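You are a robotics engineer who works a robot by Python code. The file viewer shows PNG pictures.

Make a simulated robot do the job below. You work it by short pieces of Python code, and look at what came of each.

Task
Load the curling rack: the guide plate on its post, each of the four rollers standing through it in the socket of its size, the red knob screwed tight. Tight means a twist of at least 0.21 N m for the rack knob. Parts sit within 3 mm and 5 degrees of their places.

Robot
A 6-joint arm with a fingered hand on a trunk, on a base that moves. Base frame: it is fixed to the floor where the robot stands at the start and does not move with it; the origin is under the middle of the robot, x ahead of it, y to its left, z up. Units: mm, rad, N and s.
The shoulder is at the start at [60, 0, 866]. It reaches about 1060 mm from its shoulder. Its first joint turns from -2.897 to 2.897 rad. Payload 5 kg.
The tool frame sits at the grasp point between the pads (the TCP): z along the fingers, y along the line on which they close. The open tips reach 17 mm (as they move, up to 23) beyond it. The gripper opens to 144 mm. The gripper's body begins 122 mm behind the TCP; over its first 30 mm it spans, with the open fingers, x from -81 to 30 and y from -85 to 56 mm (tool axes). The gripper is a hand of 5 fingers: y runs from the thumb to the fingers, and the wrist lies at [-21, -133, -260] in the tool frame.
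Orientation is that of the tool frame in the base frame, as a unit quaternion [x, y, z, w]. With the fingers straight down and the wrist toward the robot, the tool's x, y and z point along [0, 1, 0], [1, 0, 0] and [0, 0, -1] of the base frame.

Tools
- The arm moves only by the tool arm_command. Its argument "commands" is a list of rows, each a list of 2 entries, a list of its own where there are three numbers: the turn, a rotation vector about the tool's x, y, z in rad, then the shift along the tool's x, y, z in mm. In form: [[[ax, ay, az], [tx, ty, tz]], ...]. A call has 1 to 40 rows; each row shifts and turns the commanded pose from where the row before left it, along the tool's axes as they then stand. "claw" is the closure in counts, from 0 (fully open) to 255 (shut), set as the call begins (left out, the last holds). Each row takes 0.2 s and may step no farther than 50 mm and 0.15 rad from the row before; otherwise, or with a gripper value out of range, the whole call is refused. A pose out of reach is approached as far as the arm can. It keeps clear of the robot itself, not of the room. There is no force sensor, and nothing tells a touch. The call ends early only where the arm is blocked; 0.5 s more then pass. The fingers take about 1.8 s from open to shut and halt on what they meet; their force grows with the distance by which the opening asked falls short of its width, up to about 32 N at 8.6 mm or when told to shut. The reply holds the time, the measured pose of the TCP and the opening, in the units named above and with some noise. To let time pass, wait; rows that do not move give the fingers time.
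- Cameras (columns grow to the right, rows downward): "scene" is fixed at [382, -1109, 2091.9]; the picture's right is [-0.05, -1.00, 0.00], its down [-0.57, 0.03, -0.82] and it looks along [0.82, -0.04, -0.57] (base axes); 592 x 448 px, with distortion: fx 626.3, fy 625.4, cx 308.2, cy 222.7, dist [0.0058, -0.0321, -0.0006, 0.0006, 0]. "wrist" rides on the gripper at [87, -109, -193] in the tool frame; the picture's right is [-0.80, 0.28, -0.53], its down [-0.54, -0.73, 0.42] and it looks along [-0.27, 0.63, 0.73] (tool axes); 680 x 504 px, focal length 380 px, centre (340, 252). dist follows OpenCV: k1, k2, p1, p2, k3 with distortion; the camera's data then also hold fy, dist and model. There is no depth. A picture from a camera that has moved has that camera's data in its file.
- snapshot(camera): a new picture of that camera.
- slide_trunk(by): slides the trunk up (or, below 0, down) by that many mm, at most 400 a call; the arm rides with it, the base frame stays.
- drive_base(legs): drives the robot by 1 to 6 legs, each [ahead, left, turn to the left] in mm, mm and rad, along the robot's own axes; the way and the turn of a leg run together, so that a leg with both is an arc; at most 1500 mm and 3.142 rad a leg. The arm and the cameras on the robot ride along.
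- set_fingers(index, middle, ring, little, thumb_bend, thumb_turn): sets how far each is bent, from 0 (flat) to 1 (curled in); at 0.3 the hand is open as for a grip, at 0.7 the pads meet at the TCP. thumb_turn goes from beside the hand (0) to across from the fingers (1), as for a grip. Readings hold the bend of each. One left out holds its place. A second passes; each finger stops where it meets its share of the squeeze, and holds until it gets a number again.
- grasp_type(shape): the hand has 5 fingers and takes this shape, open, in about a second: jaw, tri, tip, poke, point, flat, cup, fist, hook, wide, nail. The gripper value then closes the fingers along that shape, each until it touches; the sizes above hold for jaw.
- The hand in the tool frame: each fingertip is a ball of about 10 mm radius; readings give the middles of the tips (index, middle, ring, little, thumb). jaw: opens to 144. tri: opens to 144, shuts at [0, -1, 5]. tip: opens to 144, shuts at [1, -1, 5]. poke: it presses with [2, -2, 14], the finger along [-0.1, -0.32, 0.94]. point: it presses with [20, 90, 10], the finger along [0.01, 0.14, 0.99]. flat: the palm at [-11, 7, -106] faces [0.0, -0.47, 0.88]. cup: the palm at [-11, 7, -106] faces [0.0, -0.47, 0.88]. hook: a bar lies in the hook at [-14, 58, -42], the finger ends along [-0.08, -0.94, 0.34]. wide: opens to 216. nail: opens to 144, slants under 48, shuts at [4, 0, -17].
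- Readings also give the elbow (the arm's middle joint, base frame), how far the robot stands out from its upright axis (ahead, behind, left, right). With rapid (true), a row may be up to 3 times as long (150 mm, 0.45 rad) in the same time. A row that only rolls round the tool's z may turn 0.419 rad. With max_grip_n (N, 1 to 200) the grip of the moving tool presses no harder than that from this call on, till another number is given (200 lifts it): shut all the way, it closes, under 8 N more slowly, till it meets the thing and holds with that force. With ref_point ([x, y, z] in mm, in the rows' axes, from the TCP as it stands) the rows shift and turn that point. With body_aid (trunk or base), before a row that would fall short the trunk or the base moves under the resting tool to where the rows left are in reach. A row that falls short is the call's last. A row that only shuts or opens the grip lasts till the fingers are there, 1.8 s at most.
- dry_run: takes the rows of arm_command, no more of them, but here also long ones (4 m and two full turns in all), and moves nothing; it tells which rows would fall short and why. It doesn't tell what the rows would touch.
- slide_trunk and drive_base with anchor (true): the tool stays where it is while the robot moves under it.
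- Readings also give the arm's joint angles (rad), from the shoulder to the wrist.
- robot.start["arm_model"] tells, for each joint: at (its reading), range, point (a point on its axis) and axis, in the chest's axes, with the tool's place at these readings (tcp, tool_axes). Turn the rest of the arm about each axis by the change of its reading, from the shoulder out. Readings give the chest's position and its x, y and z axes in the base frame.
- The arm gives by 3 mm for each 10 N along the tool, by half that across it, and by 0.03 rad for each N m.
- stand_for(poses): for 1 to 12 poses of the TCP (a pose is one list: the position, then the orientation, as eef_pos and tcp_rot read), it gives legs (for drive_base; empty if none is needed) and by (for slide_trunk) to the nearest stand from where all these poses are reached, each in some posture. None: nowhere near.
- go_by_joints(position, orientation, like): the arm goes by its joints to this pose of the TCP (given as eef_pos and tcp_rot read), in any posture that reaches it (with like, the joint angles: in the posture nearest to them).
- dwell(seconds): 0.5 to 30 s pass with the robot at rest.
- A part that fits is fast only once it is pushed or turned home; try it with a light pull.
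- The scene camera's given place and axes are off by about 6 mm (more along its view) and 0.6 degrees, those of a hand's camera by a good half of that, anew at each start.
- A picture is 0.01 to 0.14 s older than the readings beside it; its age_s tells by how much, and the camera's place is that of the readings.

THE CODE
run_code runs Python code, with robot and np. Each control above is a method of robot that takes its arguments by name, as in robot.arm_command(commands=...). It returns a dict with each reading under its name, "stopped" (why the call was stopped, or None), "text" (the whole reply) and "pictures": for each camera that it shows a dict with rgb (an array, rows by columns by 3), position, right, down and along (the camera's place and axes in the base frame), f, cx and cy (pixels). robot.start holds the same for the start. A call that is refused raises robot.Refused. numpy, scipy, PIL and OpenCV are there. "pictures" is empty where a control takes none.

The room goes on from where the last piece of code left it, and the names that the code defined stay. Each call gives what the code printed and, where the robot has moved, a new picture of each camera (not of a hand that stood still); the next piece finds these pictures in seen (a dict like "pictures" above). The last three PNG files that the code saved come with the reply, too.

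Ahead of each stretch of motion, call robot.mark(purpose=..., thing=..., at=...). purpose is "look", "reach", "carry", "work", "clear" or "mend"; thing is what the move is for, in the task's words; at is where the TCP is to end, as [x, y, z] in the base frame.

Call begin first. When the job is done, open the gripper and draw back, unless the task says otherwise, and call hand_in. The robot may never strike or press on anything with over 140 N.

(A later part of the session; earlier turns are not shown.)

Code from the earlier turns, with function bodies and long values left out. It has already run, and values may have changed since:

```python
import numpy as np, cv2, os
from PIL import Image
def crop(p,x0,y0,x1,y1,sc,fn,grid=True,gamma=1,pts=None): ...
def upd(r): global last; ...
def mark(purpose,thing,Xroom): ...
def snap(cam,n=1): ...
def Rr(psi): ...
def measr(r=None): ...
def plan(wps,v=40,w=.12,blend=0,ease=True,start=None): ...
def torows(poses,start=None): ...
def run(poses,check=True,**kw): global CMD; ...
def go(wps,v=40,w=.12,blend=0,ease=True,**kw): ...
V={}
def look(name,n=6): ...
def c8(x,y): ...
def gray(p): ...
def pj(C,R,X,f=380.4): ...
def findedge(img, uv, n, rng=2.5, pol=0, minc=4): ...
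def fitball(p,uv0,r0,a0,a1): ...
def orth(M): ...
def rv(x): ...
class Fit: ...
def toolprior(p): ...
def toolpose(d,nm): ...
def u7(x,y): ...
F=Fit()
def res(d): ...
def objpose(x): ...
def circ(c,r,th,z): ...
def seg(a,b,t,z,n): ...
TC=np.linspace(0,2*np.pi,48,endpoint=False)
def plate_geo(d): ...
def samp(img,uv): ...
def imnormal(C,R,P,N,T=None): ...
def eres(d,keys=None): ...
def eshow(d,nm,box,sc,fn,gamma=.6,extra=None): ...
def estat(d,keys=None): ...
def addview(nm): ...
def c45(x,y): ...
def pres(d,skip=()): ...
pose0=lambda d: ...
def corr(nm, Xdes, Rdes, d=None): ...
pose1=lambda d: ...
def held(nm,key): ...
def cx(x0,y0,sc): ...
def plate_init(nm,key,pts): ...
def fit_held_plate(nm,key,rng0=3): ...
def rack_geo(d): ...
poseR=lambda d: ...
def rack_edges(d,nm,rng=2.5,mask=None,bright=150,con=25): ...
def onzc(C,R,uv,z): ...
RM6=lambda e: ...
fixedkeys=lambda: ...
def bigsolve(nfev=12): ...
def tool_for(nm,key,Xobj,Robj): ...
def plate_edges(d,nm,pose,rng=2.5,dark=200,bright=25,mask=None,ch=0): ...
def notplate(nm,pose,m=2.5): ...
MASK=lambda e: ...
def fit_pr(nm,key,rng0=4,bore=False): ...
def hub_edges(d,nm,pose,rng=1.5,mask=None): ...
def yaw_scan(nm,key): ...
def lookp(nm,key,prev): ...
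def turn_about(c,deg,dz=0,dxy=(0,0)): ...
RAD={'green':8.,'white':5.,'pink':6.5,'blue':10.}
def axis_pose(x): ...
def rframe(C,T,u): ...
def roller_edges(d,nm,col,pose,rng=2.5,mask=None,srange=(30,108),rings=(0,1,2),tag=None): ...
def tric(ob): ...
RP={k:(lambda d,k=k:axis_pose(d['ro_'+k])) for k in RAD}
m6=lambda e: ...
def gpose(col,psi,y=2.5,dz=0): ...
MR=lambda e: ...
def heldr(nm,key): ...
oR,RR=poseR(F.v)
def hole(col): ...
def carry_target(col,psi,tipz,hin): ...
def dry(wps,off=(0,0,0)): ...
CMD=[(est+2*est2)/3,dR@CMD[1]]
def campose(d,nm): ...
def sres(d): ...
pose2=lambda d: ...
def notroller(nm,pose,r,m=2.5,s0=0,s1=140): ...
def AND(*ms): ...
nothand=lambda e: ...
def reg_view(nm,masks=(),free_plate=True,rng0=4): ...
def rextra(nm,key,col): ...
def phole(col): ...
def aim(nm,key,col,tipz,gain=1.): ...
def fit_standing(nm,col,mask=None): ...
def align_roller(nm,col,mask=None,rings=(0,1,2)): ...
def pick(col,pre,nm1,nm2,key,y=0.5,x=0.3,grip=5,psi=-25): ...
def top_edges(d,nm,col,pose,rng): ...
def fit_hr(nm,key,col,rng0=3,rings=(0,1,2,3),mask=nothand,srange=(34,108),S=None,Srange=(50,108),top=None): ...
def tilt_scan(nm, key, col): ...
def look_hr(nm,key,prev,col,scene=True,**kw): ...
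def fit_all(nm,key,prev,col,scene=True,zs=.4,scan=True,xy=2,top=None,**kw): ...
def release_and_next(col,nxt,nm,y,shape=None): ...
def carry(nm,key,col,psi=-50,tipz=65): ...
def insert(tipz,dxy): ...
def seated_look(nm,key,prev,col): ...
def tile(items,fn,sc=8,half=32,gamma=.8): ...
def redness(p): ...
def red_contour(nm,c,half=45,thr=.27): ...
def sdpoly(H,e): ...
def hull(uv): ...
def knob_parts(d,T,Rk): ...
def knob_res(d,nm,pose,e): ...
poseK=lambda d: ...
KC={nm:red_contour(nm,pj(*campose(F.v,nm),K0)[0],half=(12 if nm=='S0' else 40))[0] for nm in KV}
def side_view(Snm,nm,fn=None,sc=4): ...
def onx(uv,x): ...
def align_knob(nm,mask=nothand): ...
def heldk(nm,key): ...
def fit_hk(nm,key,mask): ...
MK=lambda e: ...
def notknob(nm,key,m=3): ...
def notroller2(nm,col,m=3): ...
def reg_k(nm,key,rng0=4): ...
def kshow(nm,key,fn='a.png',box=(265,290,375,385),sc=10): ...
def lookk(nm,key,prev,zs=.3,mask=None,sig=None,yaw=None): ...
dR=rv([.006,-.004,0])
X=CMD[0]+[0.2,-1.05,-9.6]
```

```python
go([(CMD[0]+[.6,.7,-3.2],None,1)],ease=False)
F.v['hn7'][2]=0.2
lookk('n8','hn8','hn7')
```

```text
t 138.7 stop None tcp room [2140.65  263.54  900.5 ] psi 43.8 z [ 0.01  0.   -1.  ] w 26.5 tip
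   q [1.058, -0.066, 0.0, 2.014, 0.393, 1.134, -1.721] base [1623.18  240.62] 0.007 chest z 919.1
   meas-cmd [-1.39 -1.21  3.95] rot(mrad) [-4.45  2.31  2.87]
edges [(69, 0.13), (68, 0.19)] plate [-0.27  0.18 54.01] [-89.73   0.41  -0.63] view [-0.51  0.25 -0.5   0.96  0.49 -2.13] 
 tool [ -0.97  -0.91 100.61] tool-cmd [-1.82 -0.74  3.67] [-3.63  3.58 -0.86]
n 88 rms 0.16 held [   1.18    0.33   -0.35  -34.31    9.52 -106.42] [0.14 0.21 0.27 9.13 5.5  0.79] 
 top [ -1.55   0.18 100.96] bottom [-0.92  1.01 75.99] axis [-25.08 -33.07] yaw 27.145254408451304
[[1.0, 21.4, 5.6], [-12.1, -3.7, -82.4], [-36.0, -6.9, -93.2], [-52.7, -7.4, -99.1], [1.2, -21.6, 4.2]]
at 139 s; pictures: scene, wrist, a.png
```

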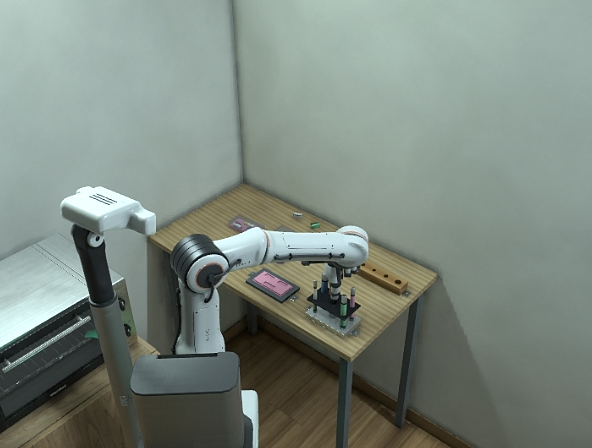

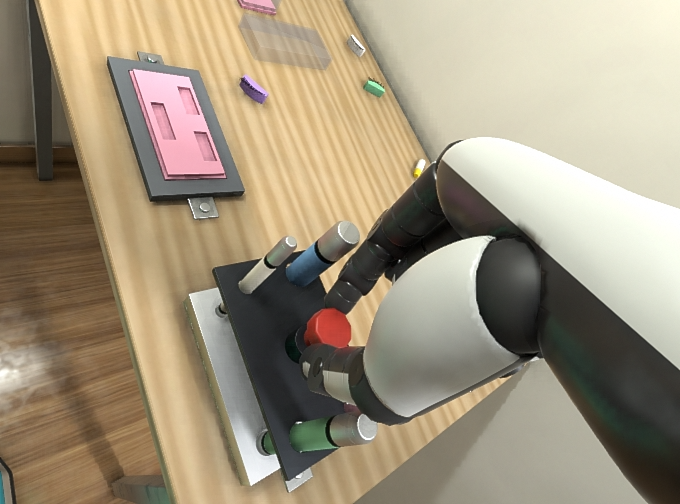

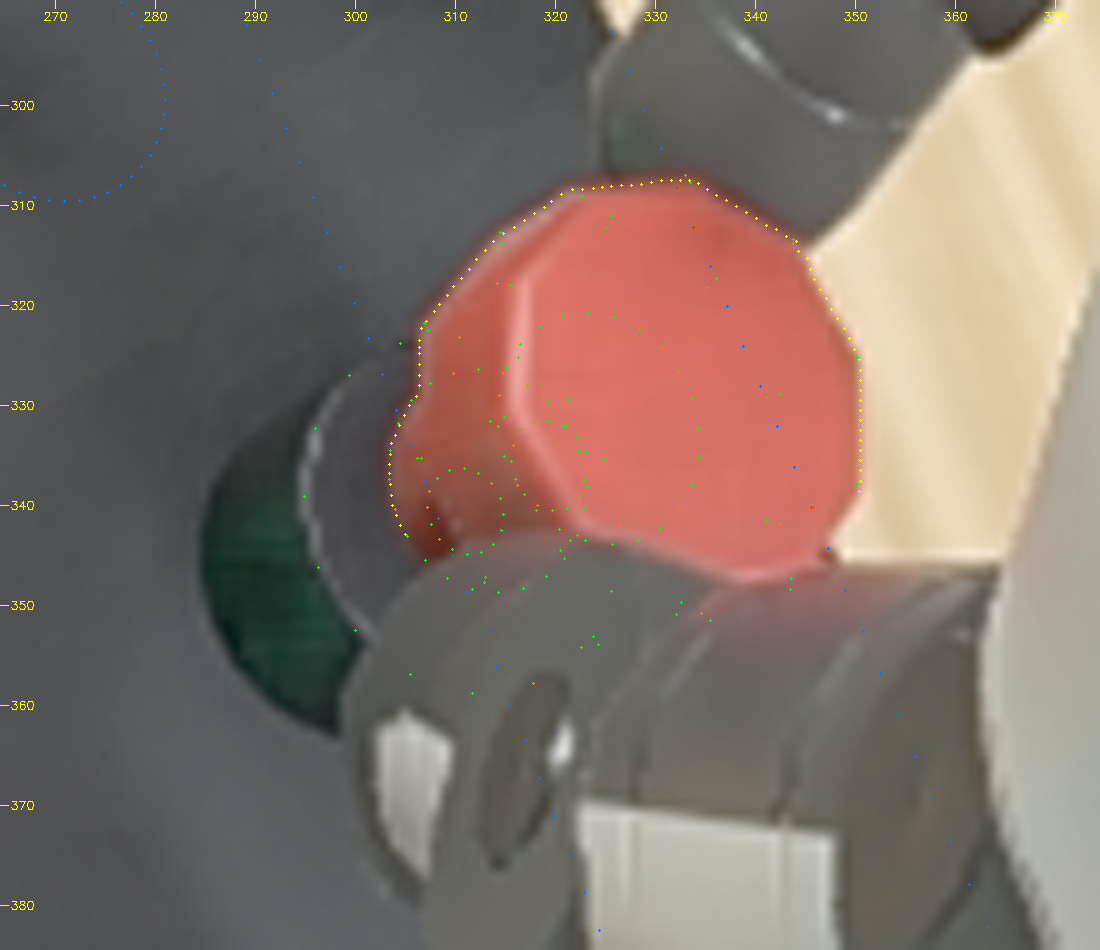

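```python
def off_at(psi):
    t=np.clip((43-psi)/93,-.1,1.15); return np.array([-1.3,-.55,1.6])*(1-t)+np.array([-1.5,1.7,1.8])*t
ROFF=rv([.0025,-.005,.001])
KIN=np.array([0.2,0.4,0])
def kpose(psi,z):
    R=Rr(psi); return oR+[0,0,z]-R@KIN-off_at(psi),ROFF@R
def stroke(p0,p1,z0,z1,w=.13,**kw):
    n=max(2,int(abs(p1-p0)/8)); wp=[kpose(p0+(p1-p0)*i/n,z0+(z1-z0)*i/n) for i in range(1,n+1)]
    return go(wp,v=20,w=w,**kw)
print(kpose(43.8,99)[0]-CMD[0])
mark('work','red knob',oR+[0,0,96])
stroke(43.8,-54,99.2,98.8,max_grip_n=9)
F.v['hn8'][:5]=[.2,.4,0,0,0]
lookk('n9','hn9','hn8',zs=.5)
eshow(F.v,'n9',(170,220,440,504),4,'b.png',gamma=.6)
S=snap('scene',6);crop(S,295,260,370,340,11,'c.png',gamma=.6)
```

```text
[0.3  0.31 0.45]
t 142.1 stop None tcp room [2141.81  264.2   899.5 ] psi -53.81 z [ 0.01 -0.   -1.  ] w 26.3 tip
   q [0.546, -0.133, 0.0, 2.082, -1.031, 1.192, 1.147] base [1623.26  240.69] 0.007 chest z 919.0
   meas-cmd [-0.48  0.88  2.91] rot(mrad) [-5.89 -0.35  2.32]
edges [(78, 0.16), (52, 0.19)] plate [-0.24  0.04 53.84] [-89.88  -0.84  -1.01] view [-0.56  1.8  -0.24  0.84  1.25  2.63] 
 tool [-0.01  0.66 99.78] tool-cmd [-1.13  2.25  2.78] [-4.28  0.7   4.89]
n 96 rms 1.39 held [   0.99   -0.79   -0.46    4.59   -8.59 -105.59] [ 0.16  0.26  0.39 10.93  5.21  0.97] 
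 top [  0.31   1.88 100.23] bottom [ 0.18  1.8  75.23] axis [5.35 3.15] yaw -69.24768401941942
[[1.0, 20.9, 5.4], [-12.1, -3.7, -82.4], [-36.0, -6.9, -93.2], [-52.7, -7.4, -99.1], [0.4, -23.6, 3.3]]
at 142 s; pictures: scene, wrist, a.png, b.png, c.png
```

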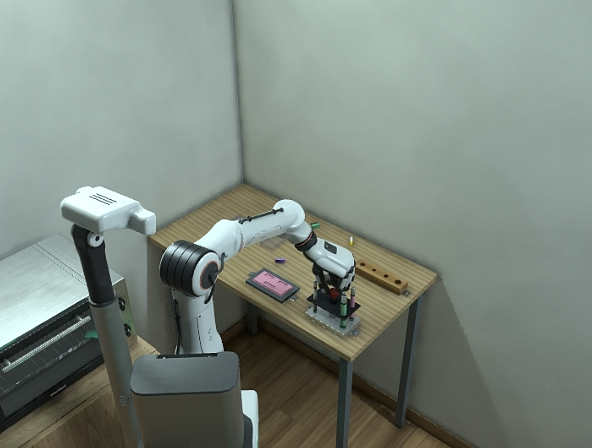

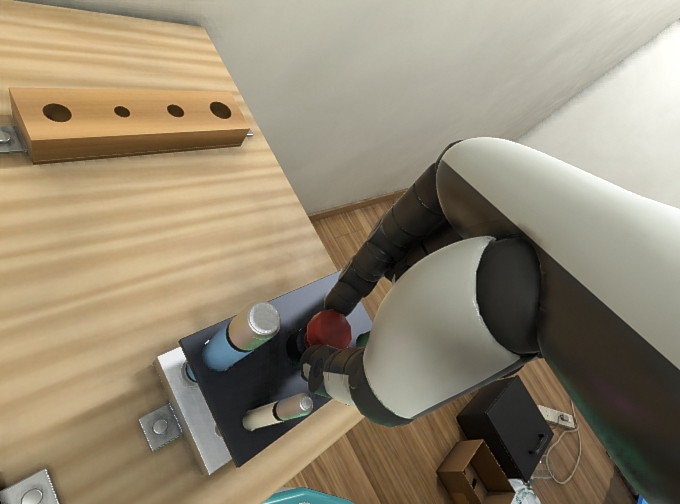

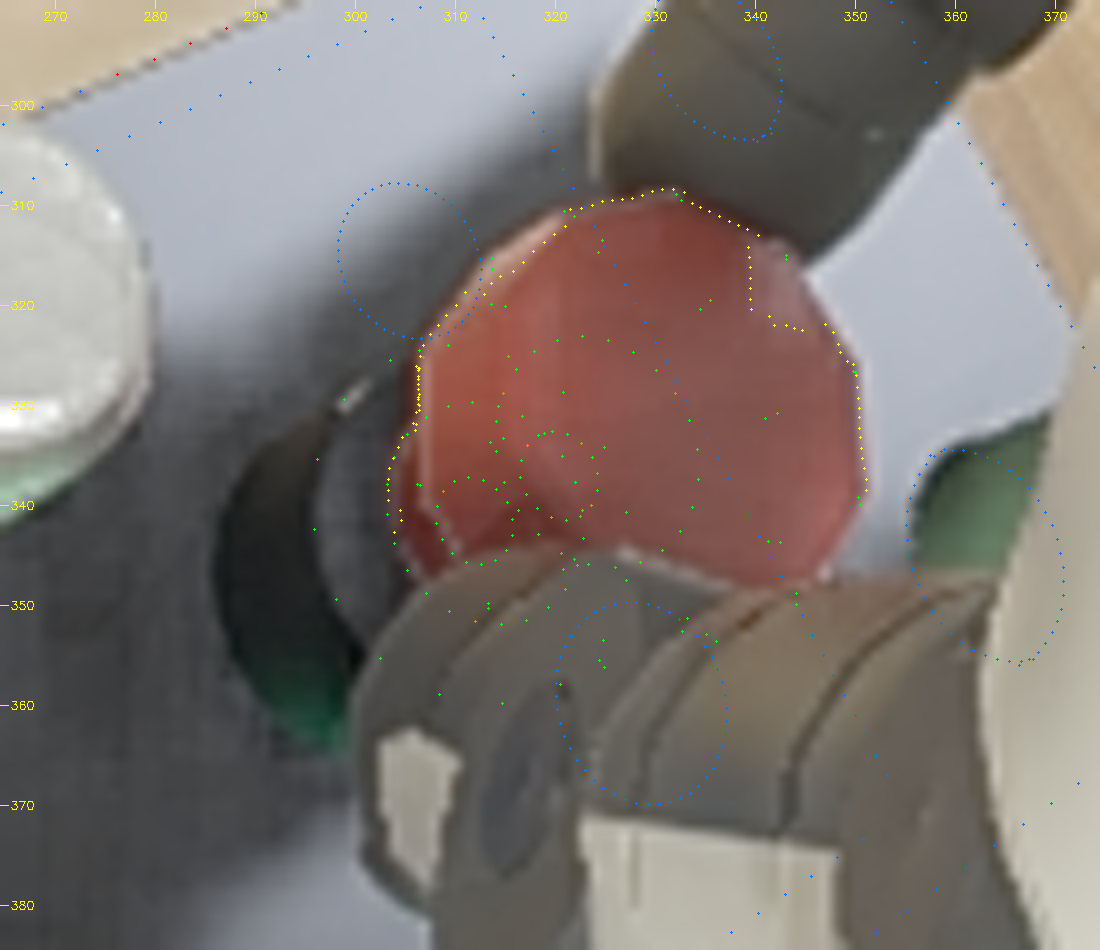

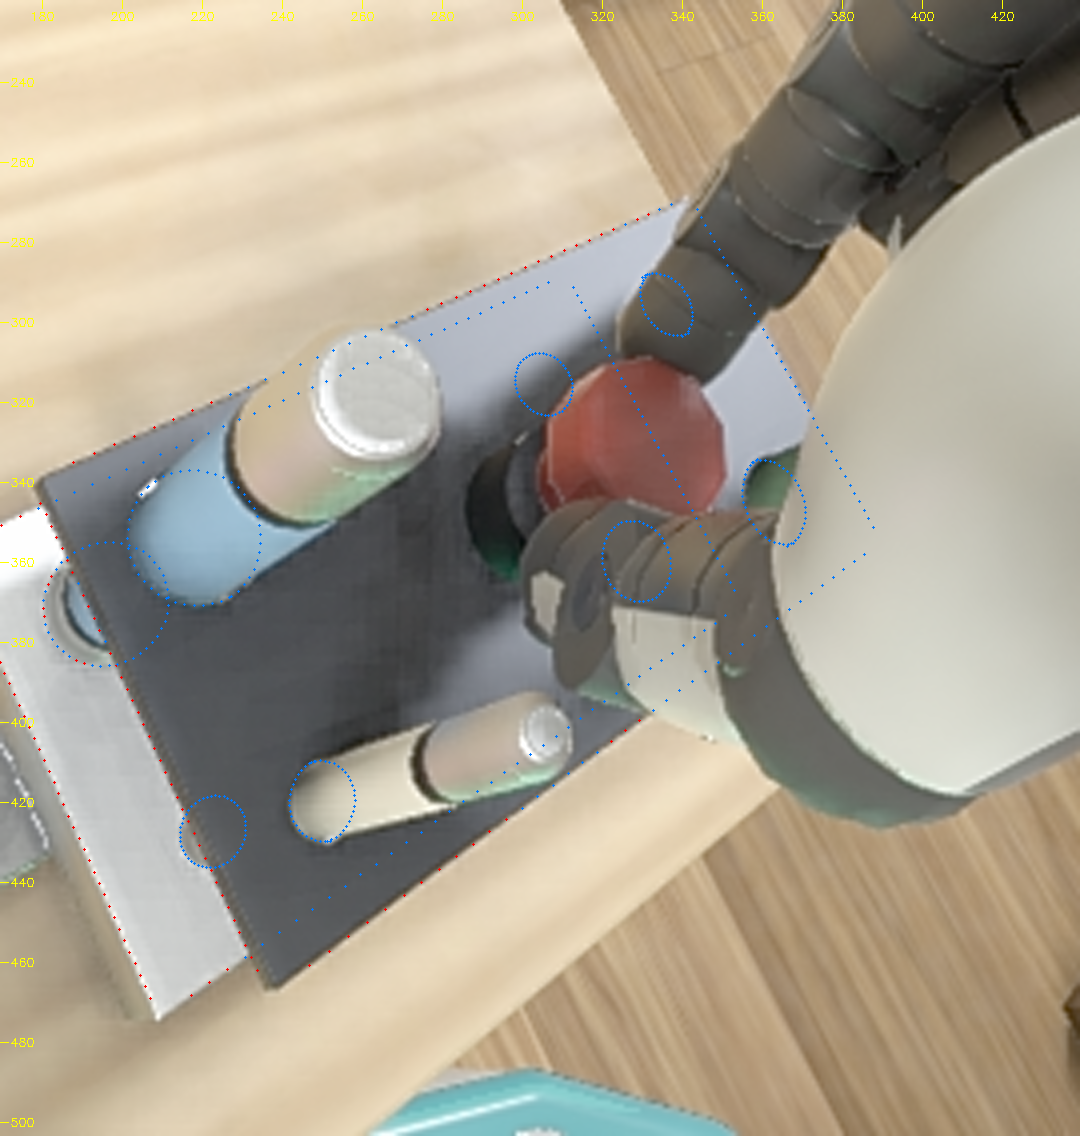

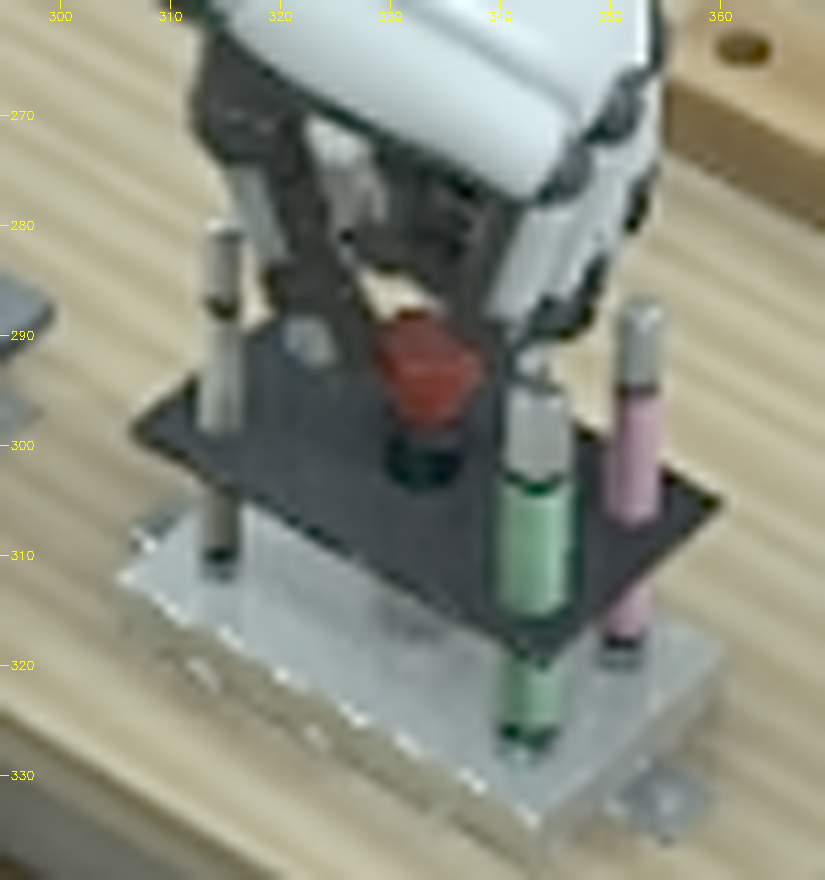

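```python
def red_contour(nm,c,half=45,thr=.2):
    rd=redness(V[nm]); im=V[nm]['rgbf']; rd=np.minimum(rd,1)*((im[...,1]-im[...,2])/(im[...,0]+5)<.14)
    x0=max(0,int(c[0]-half));y0=max(0,int(c[1]-half)); sub=rd[y0:int(c[1]+half),x0:int(c[0]+half)].astype(np.float32)
    up=cv2.resize(sub,None,fx=6,fy=6,interpolation=cv2.INTER_LINEAR)
    cs,_=cv2.findContours((up>thr).astype(np.uint8),cv2.RETR_EXTERNAL,cv2.CHAIN_APPROX_NONE); cn=max(cs,key=cv2.contourArea)[::6,0].astype(float)
    e=(cn+.5)/6-.5+[x0,y0]
    t=np.roll(e,-2,0)-np.roll(e,2,0); n=np.stack([t[:,1],-t[:,0]],1); n/=np.linalg.norm(n,axis=1)[:,None]+1e-9
    n*=np.sign(((e-e.mean(0))*n).sum(1))[:,None]
    e2,ok,b=findedge(V[nm]['rgbf'],e,n,1.5,0,4)
    return e2[ok],n[ok]
def axk(key): return lambda d:objpose(np.r_[oR+d[key][:3],d[key][3]])
KZ=[]
def meas_knob(nm,mask,z0=98,new=True,fn='a.png',quiet=False):
    if new: look(nm);addview(nm)
    key='k_'+nm; F.add(key,[0,0,z0,0],[.1,.1,10,1000])
    for it in range(3):
        rg=[3,2,1.2][it]
        h_=cv2.convexHull(pj(*campose(F.v,nm),np.vstack(knob_parts(F.v,*axk(key)(F.v)))).astype(np.float32))
        nk=lambda e:np.array([cv2.pointPolygonTest(h_,(float(a),float(b)),True)<-3 for a,b in e])
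        mk=AND(nothand,nk,*[notroller(nm,RP[k],RAD[k]+1,3,0,72) for k in RAD])
        plate_edges(F.v,nm,pose2,rng=rg,mask=mk)
        rack_edges(F.v,nm,rng=rg,mask=AND(mk,notplate(nm,pose2,2.),*[notroller(nm,RP[k],RAD[k],1,0,125) for k in RAD]),bright=110,con=20)
        F.solve(lambda d:eres(d,[(nm,'plate'),(nm,'rack')]),free=['v_'+nm,'plate2'],nfev=8)
    e,n=red_contour(nm,pj(*campose(F.v,nm),oR+[0,0,z0-5])[0],half=40); e=e[mask(e)]; KC[nm]=e; best=[]
    for yw in (0,12,24):
        F.v[key]=np.array([0,0,z0,yw],float); F.solve(lambda d:knob_res(d,nm,axk(key),e),free=[key],nfev=12); best.append((F.cost,F.v[key].copy()))
    F.v[key]=min(best,key=lambda x:x[0])[1]; x=F.v[key]; tp,tR=toolpose(F.v,nm); psi=np.degrees(np.arctan2(tR[1,1],tR[0,1]))
    res=knob_res(F.v,nm,axk(key),e)*.35
    print(nm,'knob xy',x[:2],'top z %.2f yaw mod36 %.1f'%(x[2],x[3]%36),'| psi %.1f'%psi,'mad %.2f'%np.median(abs(res)),'tool',tp-oR,'tool-cmd',tp-V[nm]['cmd'][0],'plate yaw %.2f z %.2f'%(F.v['plate2'][3],F.v['plate2'][2]-oR[2]),'w',last['grip_width'])
    KZ.append((nm,psi,x[2],x[3]%36))
    ex=np.vstack(list(knob_parts(F.v,*axk(key)(F.v)))+[oR+circ((0,0),r,TC[::3],z)[0] for r,z in ((12,70.7),)]); box=(270,290,370,380);sc=8
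    eshow(F.v,nm,box,sc,fn,gamma=.6,extra=ex); im=np.array(Image.open(fn))
    for u,v in e: cv2.circle(im,(int((u-box[0]+.5)*sc),int((v-box[1]+.5)*sc)),1,(255,255,0),-1)
    Image.fromarray(im).save(fn); return x
meas_knob('n8',MK,new=False);meas_knob('n9',MK,new=False)
def sposes(p0,p1,z0,z1,w=.14,lead=2,zlead=None):
    n=max(2,int(abs(p1-p0)/8)); wp=[kpose(p0+(p1-p0)*i/n,z0+(z1-z0)*i/n) for i in range(1,n+1)]
    st=kpose(p0,z0); L=[(CMD[0]+(st[0]-CMD[0])*(i+1)/lead,st[1]) for i in range(lead)]
    return L+plan(wp,v=20,w=w,start=st)
run(sposes(-54,46,99.6,99.6),claw=196)
MO=lambda e:(e[:,1]<349)
meas_knob('n10',MO);print(last['fingertips'])
```

```text
n8 knob xy [-0.22  0.58] top z 99.65 yaw mod36 27.2 | psi 43.6 mad 0.21 tool [ -0.96  -0.92 100.61] tool-cmd [-1.82 -0.75  3.66] plate yaw -89.73 z 54.01 w 26.3
n9 knob xy [0.47 0.13] top z 98.31 yaw mod36 6.3 | psi -53.7 mad 0.39 tool [-0.01  0.66 99.78] tool-cmd [-1.12  2.25  2.79] plate yaw -89.88 z 53.84 w 26.3
t 146.4 stop None tcp room [2141.77  264.84  899.3 ] psi 45.82 z [ 0.   -0.01 -1.  ] w 31.2 tip
   q [1.054, -0.052, 0.0, 1.997, 0.374, 1.162, -1.756] base [1623.26  240.69] 0.007 chest z 919.0
   meas-cmd [-0.57 -0.27  1.69] rot(mrad) [-8.52  3.08 -4.09]
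n10 knob xy [-0.28  0.42] top z 99.73 yaw mod36 4.3 | psi 45.9 mad 0.27 tool [  0.23  -0.41 100.03] tool-cmd [-0.93 -0.61  2.02] plate yaw -89.80 z 54.01 w 31.2
[[-0.6, 27.2, 5.8], [-13.1, -6.1, -66.8], [-35.7, -10.2, -78.8], [-51.7, -11.7, -88.0], [0.1, -28.2, 5.3]]
at 146 s; pictures: scene, wrist, a.png
```

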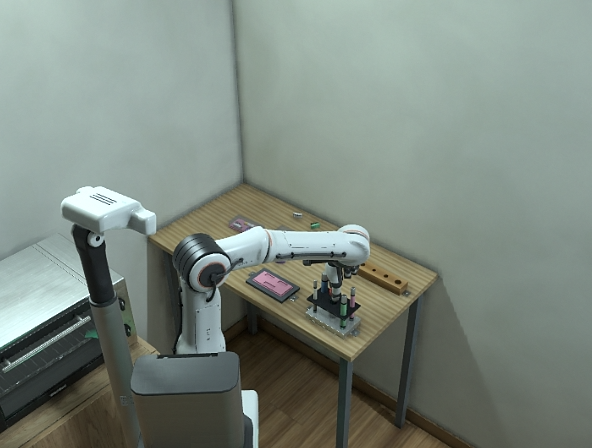

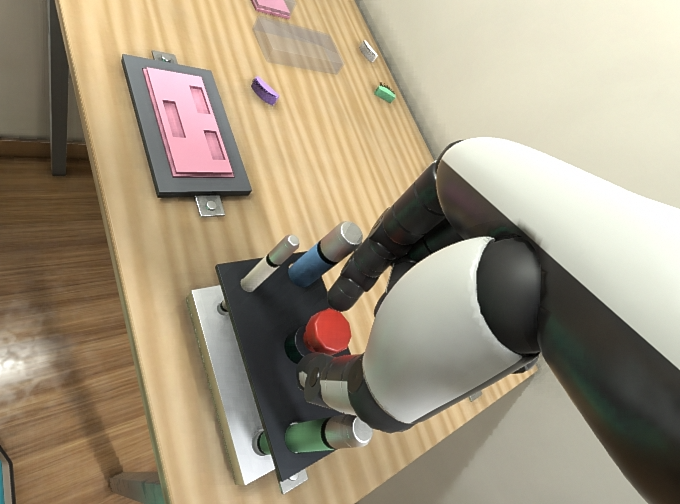

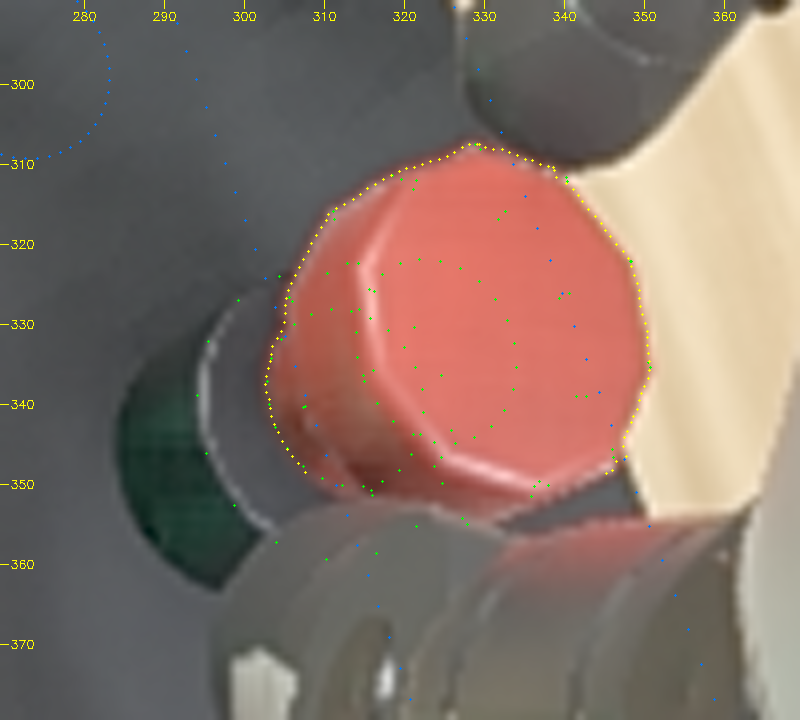

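```python
KIN=np.array([0.2,0.0,0])
def off_at(psi):
    t=np.clip((43-psi)/93,-.1,1.15); return np.array([-1.1,-.9,1.8])*(1-t)+np.array([-1.3,1.8,1.8])*t
def cycle(z,press=1.3,grip=9,p0=46,p1=-54,znext=None):
    run(sposes(p0,p1,z,z-press,lead=3),claw=255,max_grip_n=grip)
    run(sposes(p1,p0,z-.3,znext or z-.3),claw=196)
for i in range(2):
    cycle(KZ[-1][2]-.2); meas_knob('n%d'%(11+i),MO,z0=KZ[-1][2])
```

```text
t 151.1 stop None tcp room [2141.25  262.74  898.7 ] psi -53.92 z [ 0.01 -0.   -1.  ] w 22.5 tip
   q [0.546, -0.133, 0.0, 2.084, -1.033, 1.192, 1.15] base [1623.26  240.69] 0.007 chest z 919.0
   meas-cmd [-1.08 -0.14  2.67] rot(mrad) [-3.35 -3.45  0.33]
t 155.7 stop None tcp room [2140.52  265.46  898.8 ] psi 46.23 z [ 0.01  0.   -1.  ] w 31.3 tip
   q [1.059, -0.049, 0.0, 1.997, 0.382, 1.173, -1.773] base [1623.26  240.69] 0.007 chest z 919.0
   meas-cmd [-1.9  -0.3   1.77] rot(mrad) [ 1.41 -1.05  2.96]
n11 knob xy [-0.26  0.28] top z 99.25 yaw mod36 12.5 | psi 46.3 mad 0.24 tool [-0.03 -0.4  99.77] tool-cmd [-1.26 -1.25  2.34] plate yaw -89.84 z 54.05 w 31.3
t 160.3 stop None tcp room [2140.5   263.41  898.4 ] psi -53.92 z [ 0.01  0.   -1.  ] w 20.8 tip
   q [0.552, -0.136, 0.0, 2.087, -1.025, 1.18, 1.152] base [1623.26  240.69] 0.007 chest z 919.0
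   meas-cmd [-1.83  0.53  2.85] rot(mrad) [ 1.01 -2.46  0.34]
t 164.8 stop None tcp room [2142.23  265.67  897.7 ] psi 45.99 z [ 0.01 -0.   -1.  ] w 32.9 tip
   q [1.059, -0.051, 0.0, 2.002, 0.386, 1.164, -1.77] base [1623.26  240.69] 0.007 chest z 919.0
   meas-cmd [-0.19 -0.09  1.15] rot(mrad) [-2.57 -1.   -1.25]
n12 knob xy [-0.26  0.31] top z 99.03 yaw mod36 24.6 | psi 46.0 mad 0.30 tool [ 0.05 -0.25 98.6 ] tool-cmd [-1.19 -1.1   1.65] plate yaw -89.81 z 53.96 w 32.9
at 165 s; pictures: scene, wrist, a.png
```

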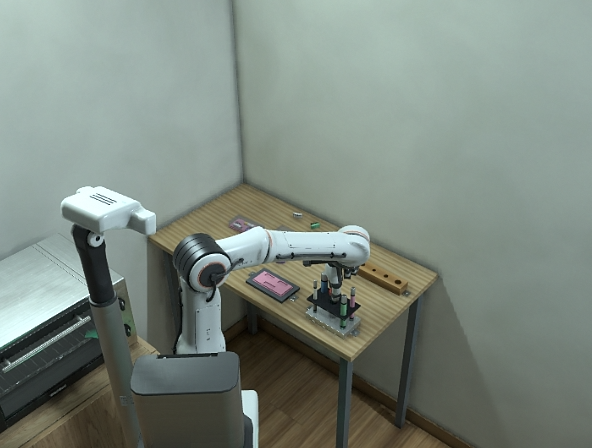

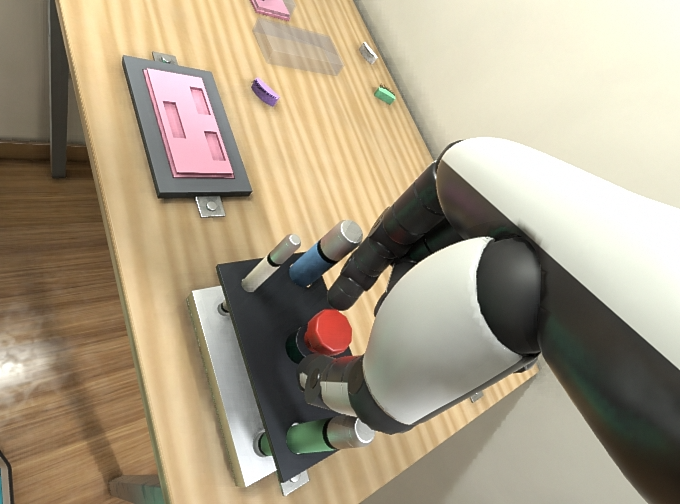

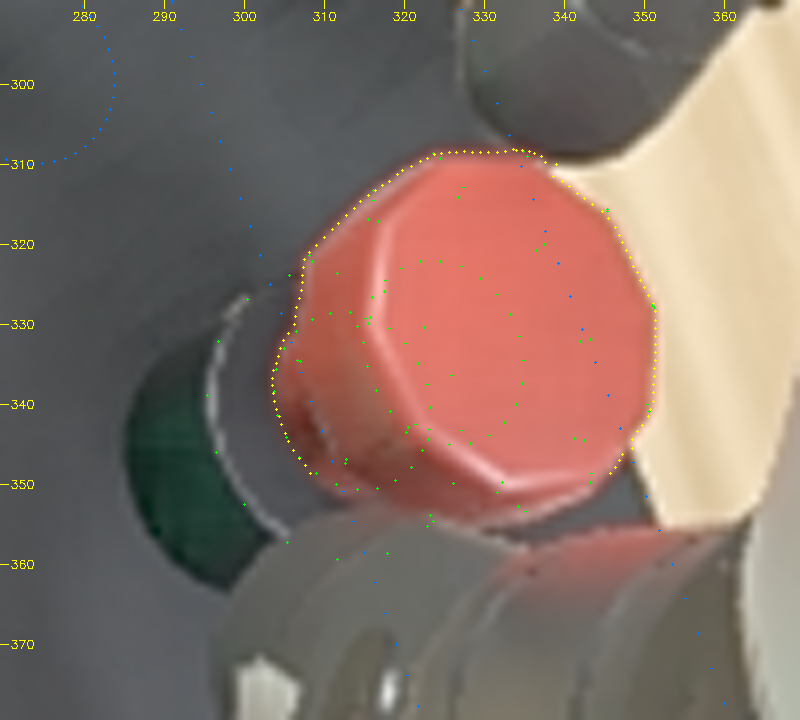

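```python
import io,contextlib
def quiet(f,*a,**k):
    with contextlib.redirect_stdout(io.StringIO()): return f(*a,**k)
NK=13
def cycles(n):
    global NK
    for i in range(n):
        z=KZ[-1][2]-.2; y0=KZ[-1][3]
        r=quiet(run,sposes(46,-54,z,z-.9,lead=2,w=.148),claw=255,max_grip_n=9)
        ft=np.array(r['fingertips']); look('e%d'%NK); print('end of stroke: index',ft[0],'thumb',ft[4],r['stopped'])
        if r['stopped'] or abs(ft[0,0]-ft[4,0])>4.5: print('resistance'); return False
        r=quiet(run,sposes(-54,46,z-.3,z-.3,w=.148),claw=196)
        meas_knob('n%d'%NK,MO,z0=z); NK+=1
        lag=(KZ[-1][3]-(y0-100)+18)%36-18; print('   lag %.1f'%lag)
        if abs(lag)>9 or r['stopped']: return False
    return True
print(cycles(6))
```

```text
end of stroke: index [ 0.9 19.3  6. ] thumb [  0.2 -23.3   3.9] None
n13 knob xy [-0.24  0.36] top z 98.75 yaw mod36 33.3 | psi 46.0 mad 0.29 tool [ 1.04 -0.21 98.16] tool-cmd [-0.2  -1.06  1.44] plate yaw -89.82 z 54.02 w 34.3
   lag 0.7
end of stroke: index [ 0.9 20.4  5.5] thumb [  1.8 -23.1   3.8] None
n14 knob xy [-0.25  0.38] top z 98.44 yaw mod36 8.0 | psi 46.0 mad 0.24 tool [ 0.16  0.2  97.82] tool-cmd [-1.07 -0.65  1.36] plate yaw -89.68 z 54.00 w 34.0
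   lag 2.7
end of stroke: index [ 0.9 19.7  4.9] thumb [ -0.4 -22.9   3.4] None
n15 knob xy [-0.29  0.35] top z 98.31 yaw mod36 16.6 | psi 46.0 mad 0.25 tool [ 0.33 -0.73 97.22] tool-cmd [-0.91 -1.58  1.08] plate yaw -89.69 z 54.05 w 34.2
   lag 0.6
end of stroke: index [ 1.2 20.2  5.2] thumb [ -0.2 -23.2   4.3] None
n16 knob xy [-0.24  0.33] top z 97.83 yaw mod36 27.7 | psi 45.9 mad 0.22 tool [-0.02  0.38 97.25] tool-cmd [-1.26 -0.47  1.25] plate yaw -89.64 z 54.01 w 33.4
   lag 3.1
end of stroke: index [ 1.3 19.9  5.1] thumb [ -1.5 -22.7   3.4] None
n17 knob xy [-0.23  0.3 ] top z 97.73 yaw mod36 2.3 | psi 46.1 mad 0.28 tool [ 0.36  0.65 95.82] tool-cmd [-0.88 -0.19  0.29] plate yaw -89.78 z 54.04 w 31.9
   lag 2.6
end of stroke: index [ 1.  20.2  6. ] thumb [  0.  -23.1   4.4] None
n18 knob xy [-0.27  0.4 ] top z 97.74 yaw mod36 12.0 | psi 46.2 mad 0.25 tool [ 0.25  0.44 95.94] tool-cmd [-0.99 -0.41  0.5 ] plate yaw -89.76 z 54.05 w 34.5
   lag 1.7
True
at 216 s; pictures: scene, wrist, a.png
```

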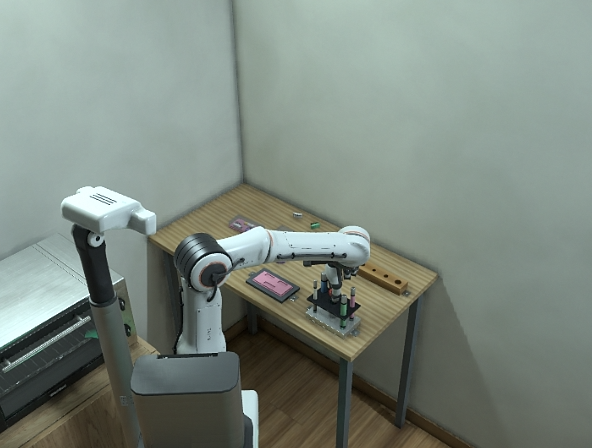

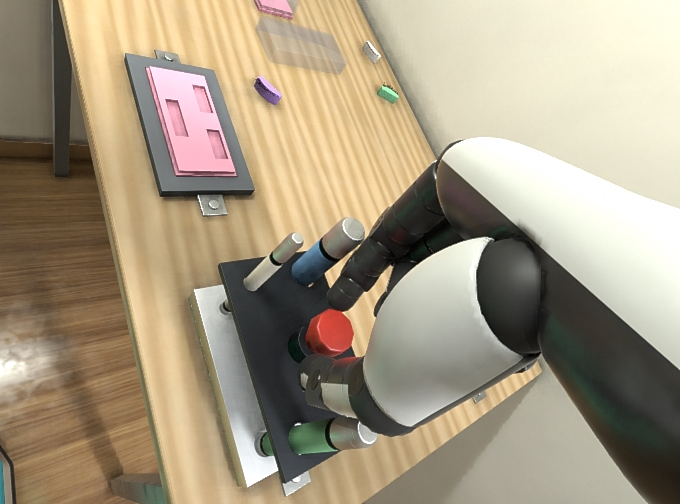

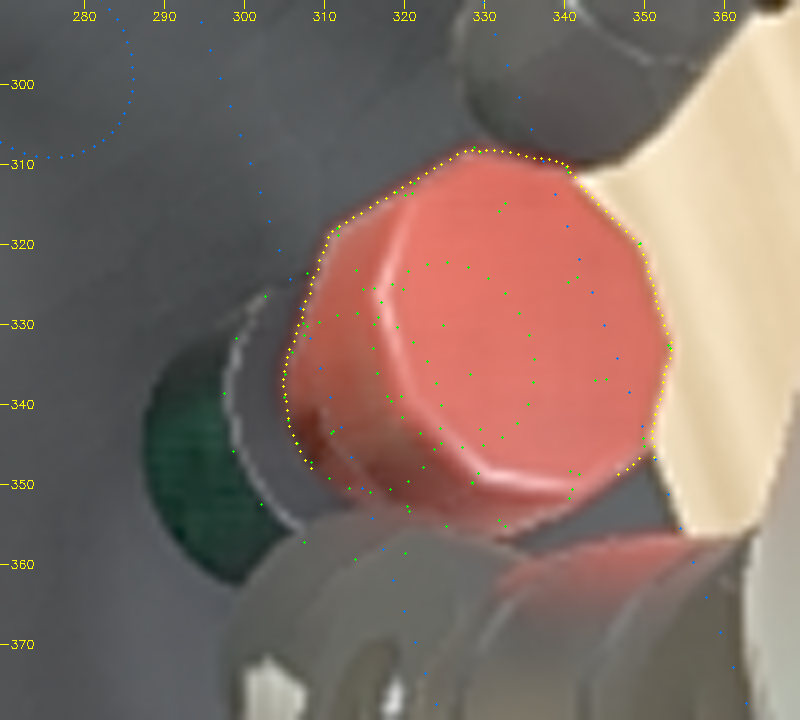

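```python
def off_at(psi):
    t=np.clip((43-psi)/93,-.1,1.15); return np.array([-1.0,-.6,0.7])*(1-t)+np.array([-1.3,1.8,1.6])*t
print(cycles(9))
```

```text
end of stroke: index [ 0.7 20.1  5.3] thumb [ -0.5 -24.1   3.7] None
n19 knob xy [-0.27  0.43] top z 97.15 yaw mod36 26.1 | psi 45.9 mad 0.24 tool [ 0.31 -0.3  97.01] tool-cmd [-0.83 -0.84  0.44] plate yaw -89.82 z 53.99 w 33.9
   lag 6.1
end of stroke: index [ 1.4 20.5  4.7] thumb [  0.6 -23.5   4.8] None
n20 knob xy [-0.28  0.47] top z 96.87 yaw mod36 35.7 | psi 46.0 mad 0.27 tool [ 0.36 -0.54 96.5 ] tool-cmd [-0.78 -1.08  0.52] plate yaw -89.81 z 54.01 w 33.2
   lag 1.6
end of stroke: index [ 0.8 19.9  4.9] thumb [ -0.3 -22.2   3.1] None
n21 knob xy [-0.27  0.34] top z 96.54 yaw mod36 10.3 | psi 45.9 mad 0.28 tool [ 0.36 -0.38 96.  ] tool-cmd [-0.78 -0.92  0.3 ] plate yaw -89.70 z 54.04 w 34.9
   lag 2.6
end of stroke: index [ 0.6 20.1  4.4] thumb [  0.1 -22.2   3.5] None
n22 knob xy [-0.26  0.31] top z 96.27 yaw mod36 23.6 | psi 46.0 mad 0.30 tool [ 0.26  0.43 95.17] tool-cmd [-0.88 -0.1  -0.2 ] plate yaw -89.87 z 54.00 w 33.4
   lag 5.3
end of stroke: index [ 1.4 20.   5.3] thumb [ -0.4 -23.3   4.4] None
n23 knob xy [-0.24  0.31] top z 95.96 yaw mod36 31.6 | psi 45.8 mad 0.31 tool [ 0.39 -0.57 95.59] tool-cmd [-0.75 -1.11  0.5 ] plate yaw -87.46 z 54.11 w 35.9
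   lag 0.0
end of stroke: index [ 0.8 18.7  5.9] thumb [ -2.2 -23.    4.2] None
n24 knob xy [-0.3   0.45] top z 95.89 yaw mod36 16.8 | psi 45.9 mad 0.31 tool [ 0.99 -0.41 94.48] tool-cmd [-0.15 -0.95 -0.31] plate yaw -88.60 z 54.07 w 35.0
   lag 13.2
False
at 267 s; pictures: scene, wrist, a.png
```

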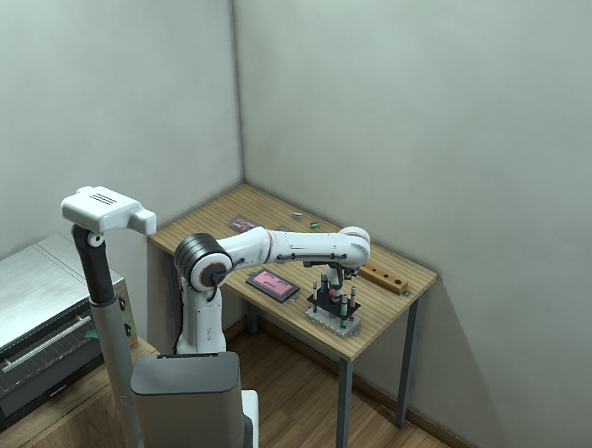

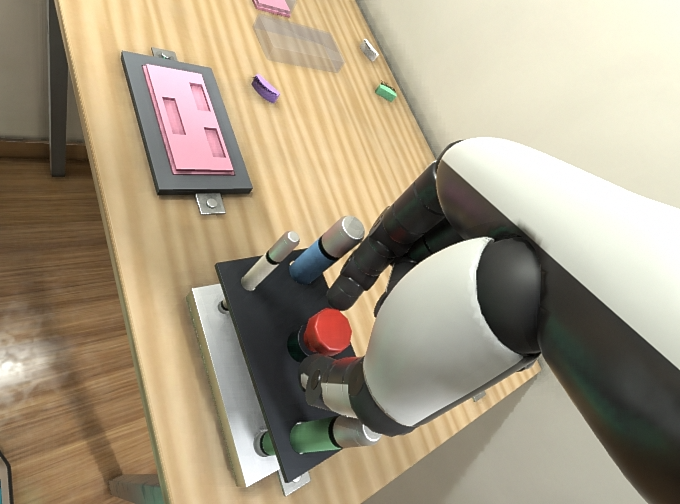

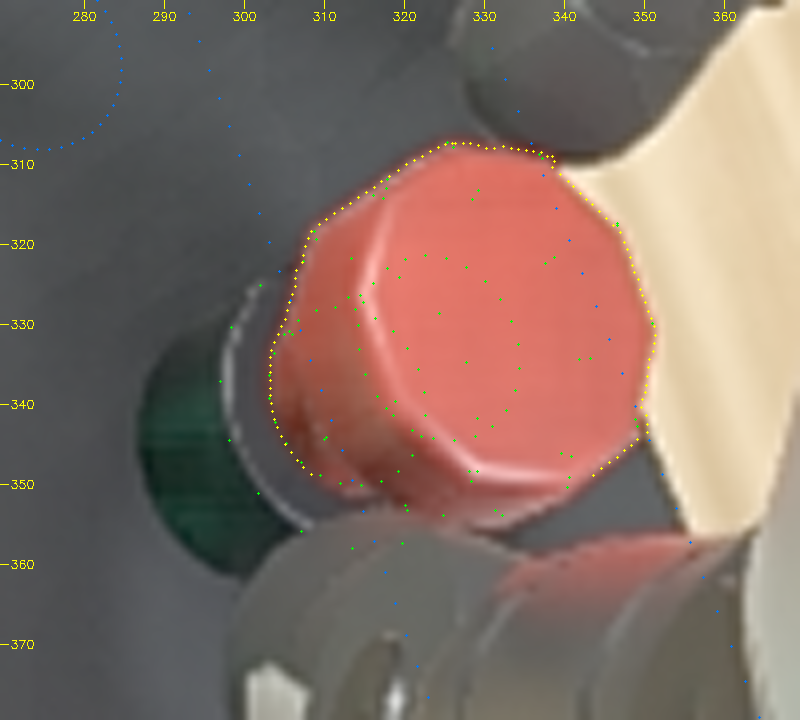

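```python
import inspect
print(KZ[-6:])
print(CMD)
print({k:v for k,v in last.items() if k not in ('pictures','text')})
from PIL import Image
Image.fromarray(V['e24']['rgb'] if isinstance(V['e24'],dict) and 'rgb' in V['e24'] else V['e24'][0]['rgb']).save('b.png')
```

```text
[('n19', np.float64(45.89395970186878), np.float64(97.15182119491104), np.float64(26.0675095868271)), ('n20', np.float64(46.00445519555855), np.float64(96.86946596514589), np.float64(35.67096179746598)), ('n21', np.float64(45.938988015404306), np.float64(96.54045043612042), np.float64(10.266816214561326)), ('n22', np.float64(46.0070238767949), np.float64(96.26733151767665), np.float64(23.569688261546233)), ('n23', np.float64(45.84205551524412), np.float64(95.95862317240298), np.float64(31.598340814746322)), ('n24', np.float64(45.91841338861109), np.float64(95.89182001406479), np.float64(16.793706401203146))]
[array([2142.32,  265.45,  894.39]), array([[-0.72,  0.69,  0.  ],
       [ 0.69,  0.72,  0.  ],
       [-0.  ,  0.01, -1.  ]])]
{'stopped': None, 'clock': 267.1, 'eef_pos': [1758.9, -1251.7, 894.4], 'tcp_rot': [0.685, 0.728, -0.001, 0.004], 'grip_width': 35.0, 'shape': 'tip', 'bend': [0.6, 0.93, 0.95, 0.96, 0.6, 1.0], 'fingertips': [[0.1, 26.7, 6.0], [-11.3, -4.8, -67.1], [-35.5, -10.4, -79.2], [-51.5, -11.5, -88.4], [-0.7, -27.9, 4.3]], 'joint angles': [1.058, -0.045, 0.0, 2.005, 0.391, 1.152, -1.77], 'elbow': [1428.6, -937.0, 1274.1], "joints allow a turn about the tool's z of": [0.698, -1.222], 'trunk travel left (down, up)': [-328.0, 262.0], 'robot x, y, heading': [1359.4, -919.2, 0.007], 'stands out': [461.0, 319.0, 319.0, 424.0], 'chest position': [1358.0, -918.3, 918.5], 'chest axes': [[1.0, 0.0075, -0.0002], [-0.0075, 1.0, 0.0005], [0.0002, -0.0005, 1.0]]}
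at 267 s; pictures: b.png
```

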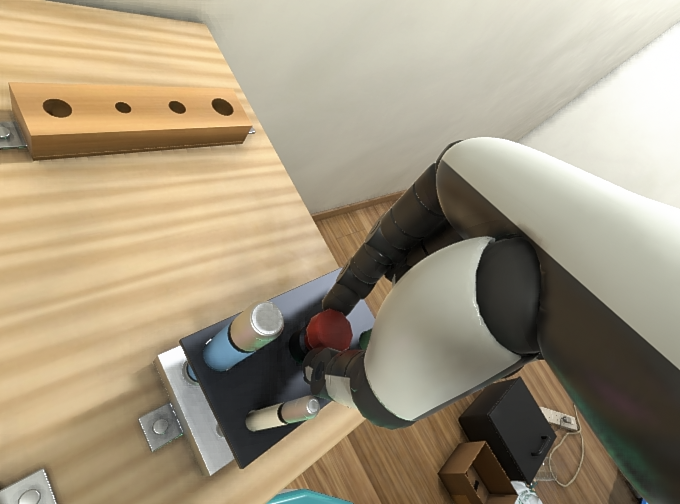

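```python
for k in KZ: print(k[0], np.round(k[1:],2))
x=meas_knob('n24b',MO,z0=95.9)
Image.fromarray(V['n24b']['rgb']).resize((1360,1008),Image.LANCZOS).save('b.png')
print(KIN,ROFF)
```

```text
n8 [43.58 99.65 27.21]
n9 [-53.66  98.31   6.32]
n10 [45.88 99.73  4.28]
n11 [46.32 99.25 12.5 ]
n12 [45.97 99.03 24.62]
n13 [45.99 98.75 33.29]
n14 [45.96 98.44  7.98]
n15 [46.01 98.31 16.57]
n16 [45.92 97.83 27.7 ]
n17 [46.13 97.73  2.3 ]
n18 [46.2  97.74 12.01]
n19 [45.89 97.15 26.07]
n20 [46.   96.87 35.67]
n21 [45.94 96.54 10.27]
n22 [46.01 96.27 23.57]
n23 [45.84 95.96 31.6 ]
n24 [45.92 95.89 16.79]
n24b knob xy [-0.29  0.46] top z 95.89 yaw mod36 16.8 | psi 45.9 mad 0.30 tool [ 0.99 -0.41 94.48] tool-cmd [-0.15 -0.95 -0.31] plate yaw -88.60 z 54.07 w 35.0
[0.2 0.  0. ] [[ 1.   -0.   -0.  ]
 [ 0.    1.   -0.  ]
 [ 0.01  0.    1.  ]]
at 267 s; pictures: a.png, b.png
```

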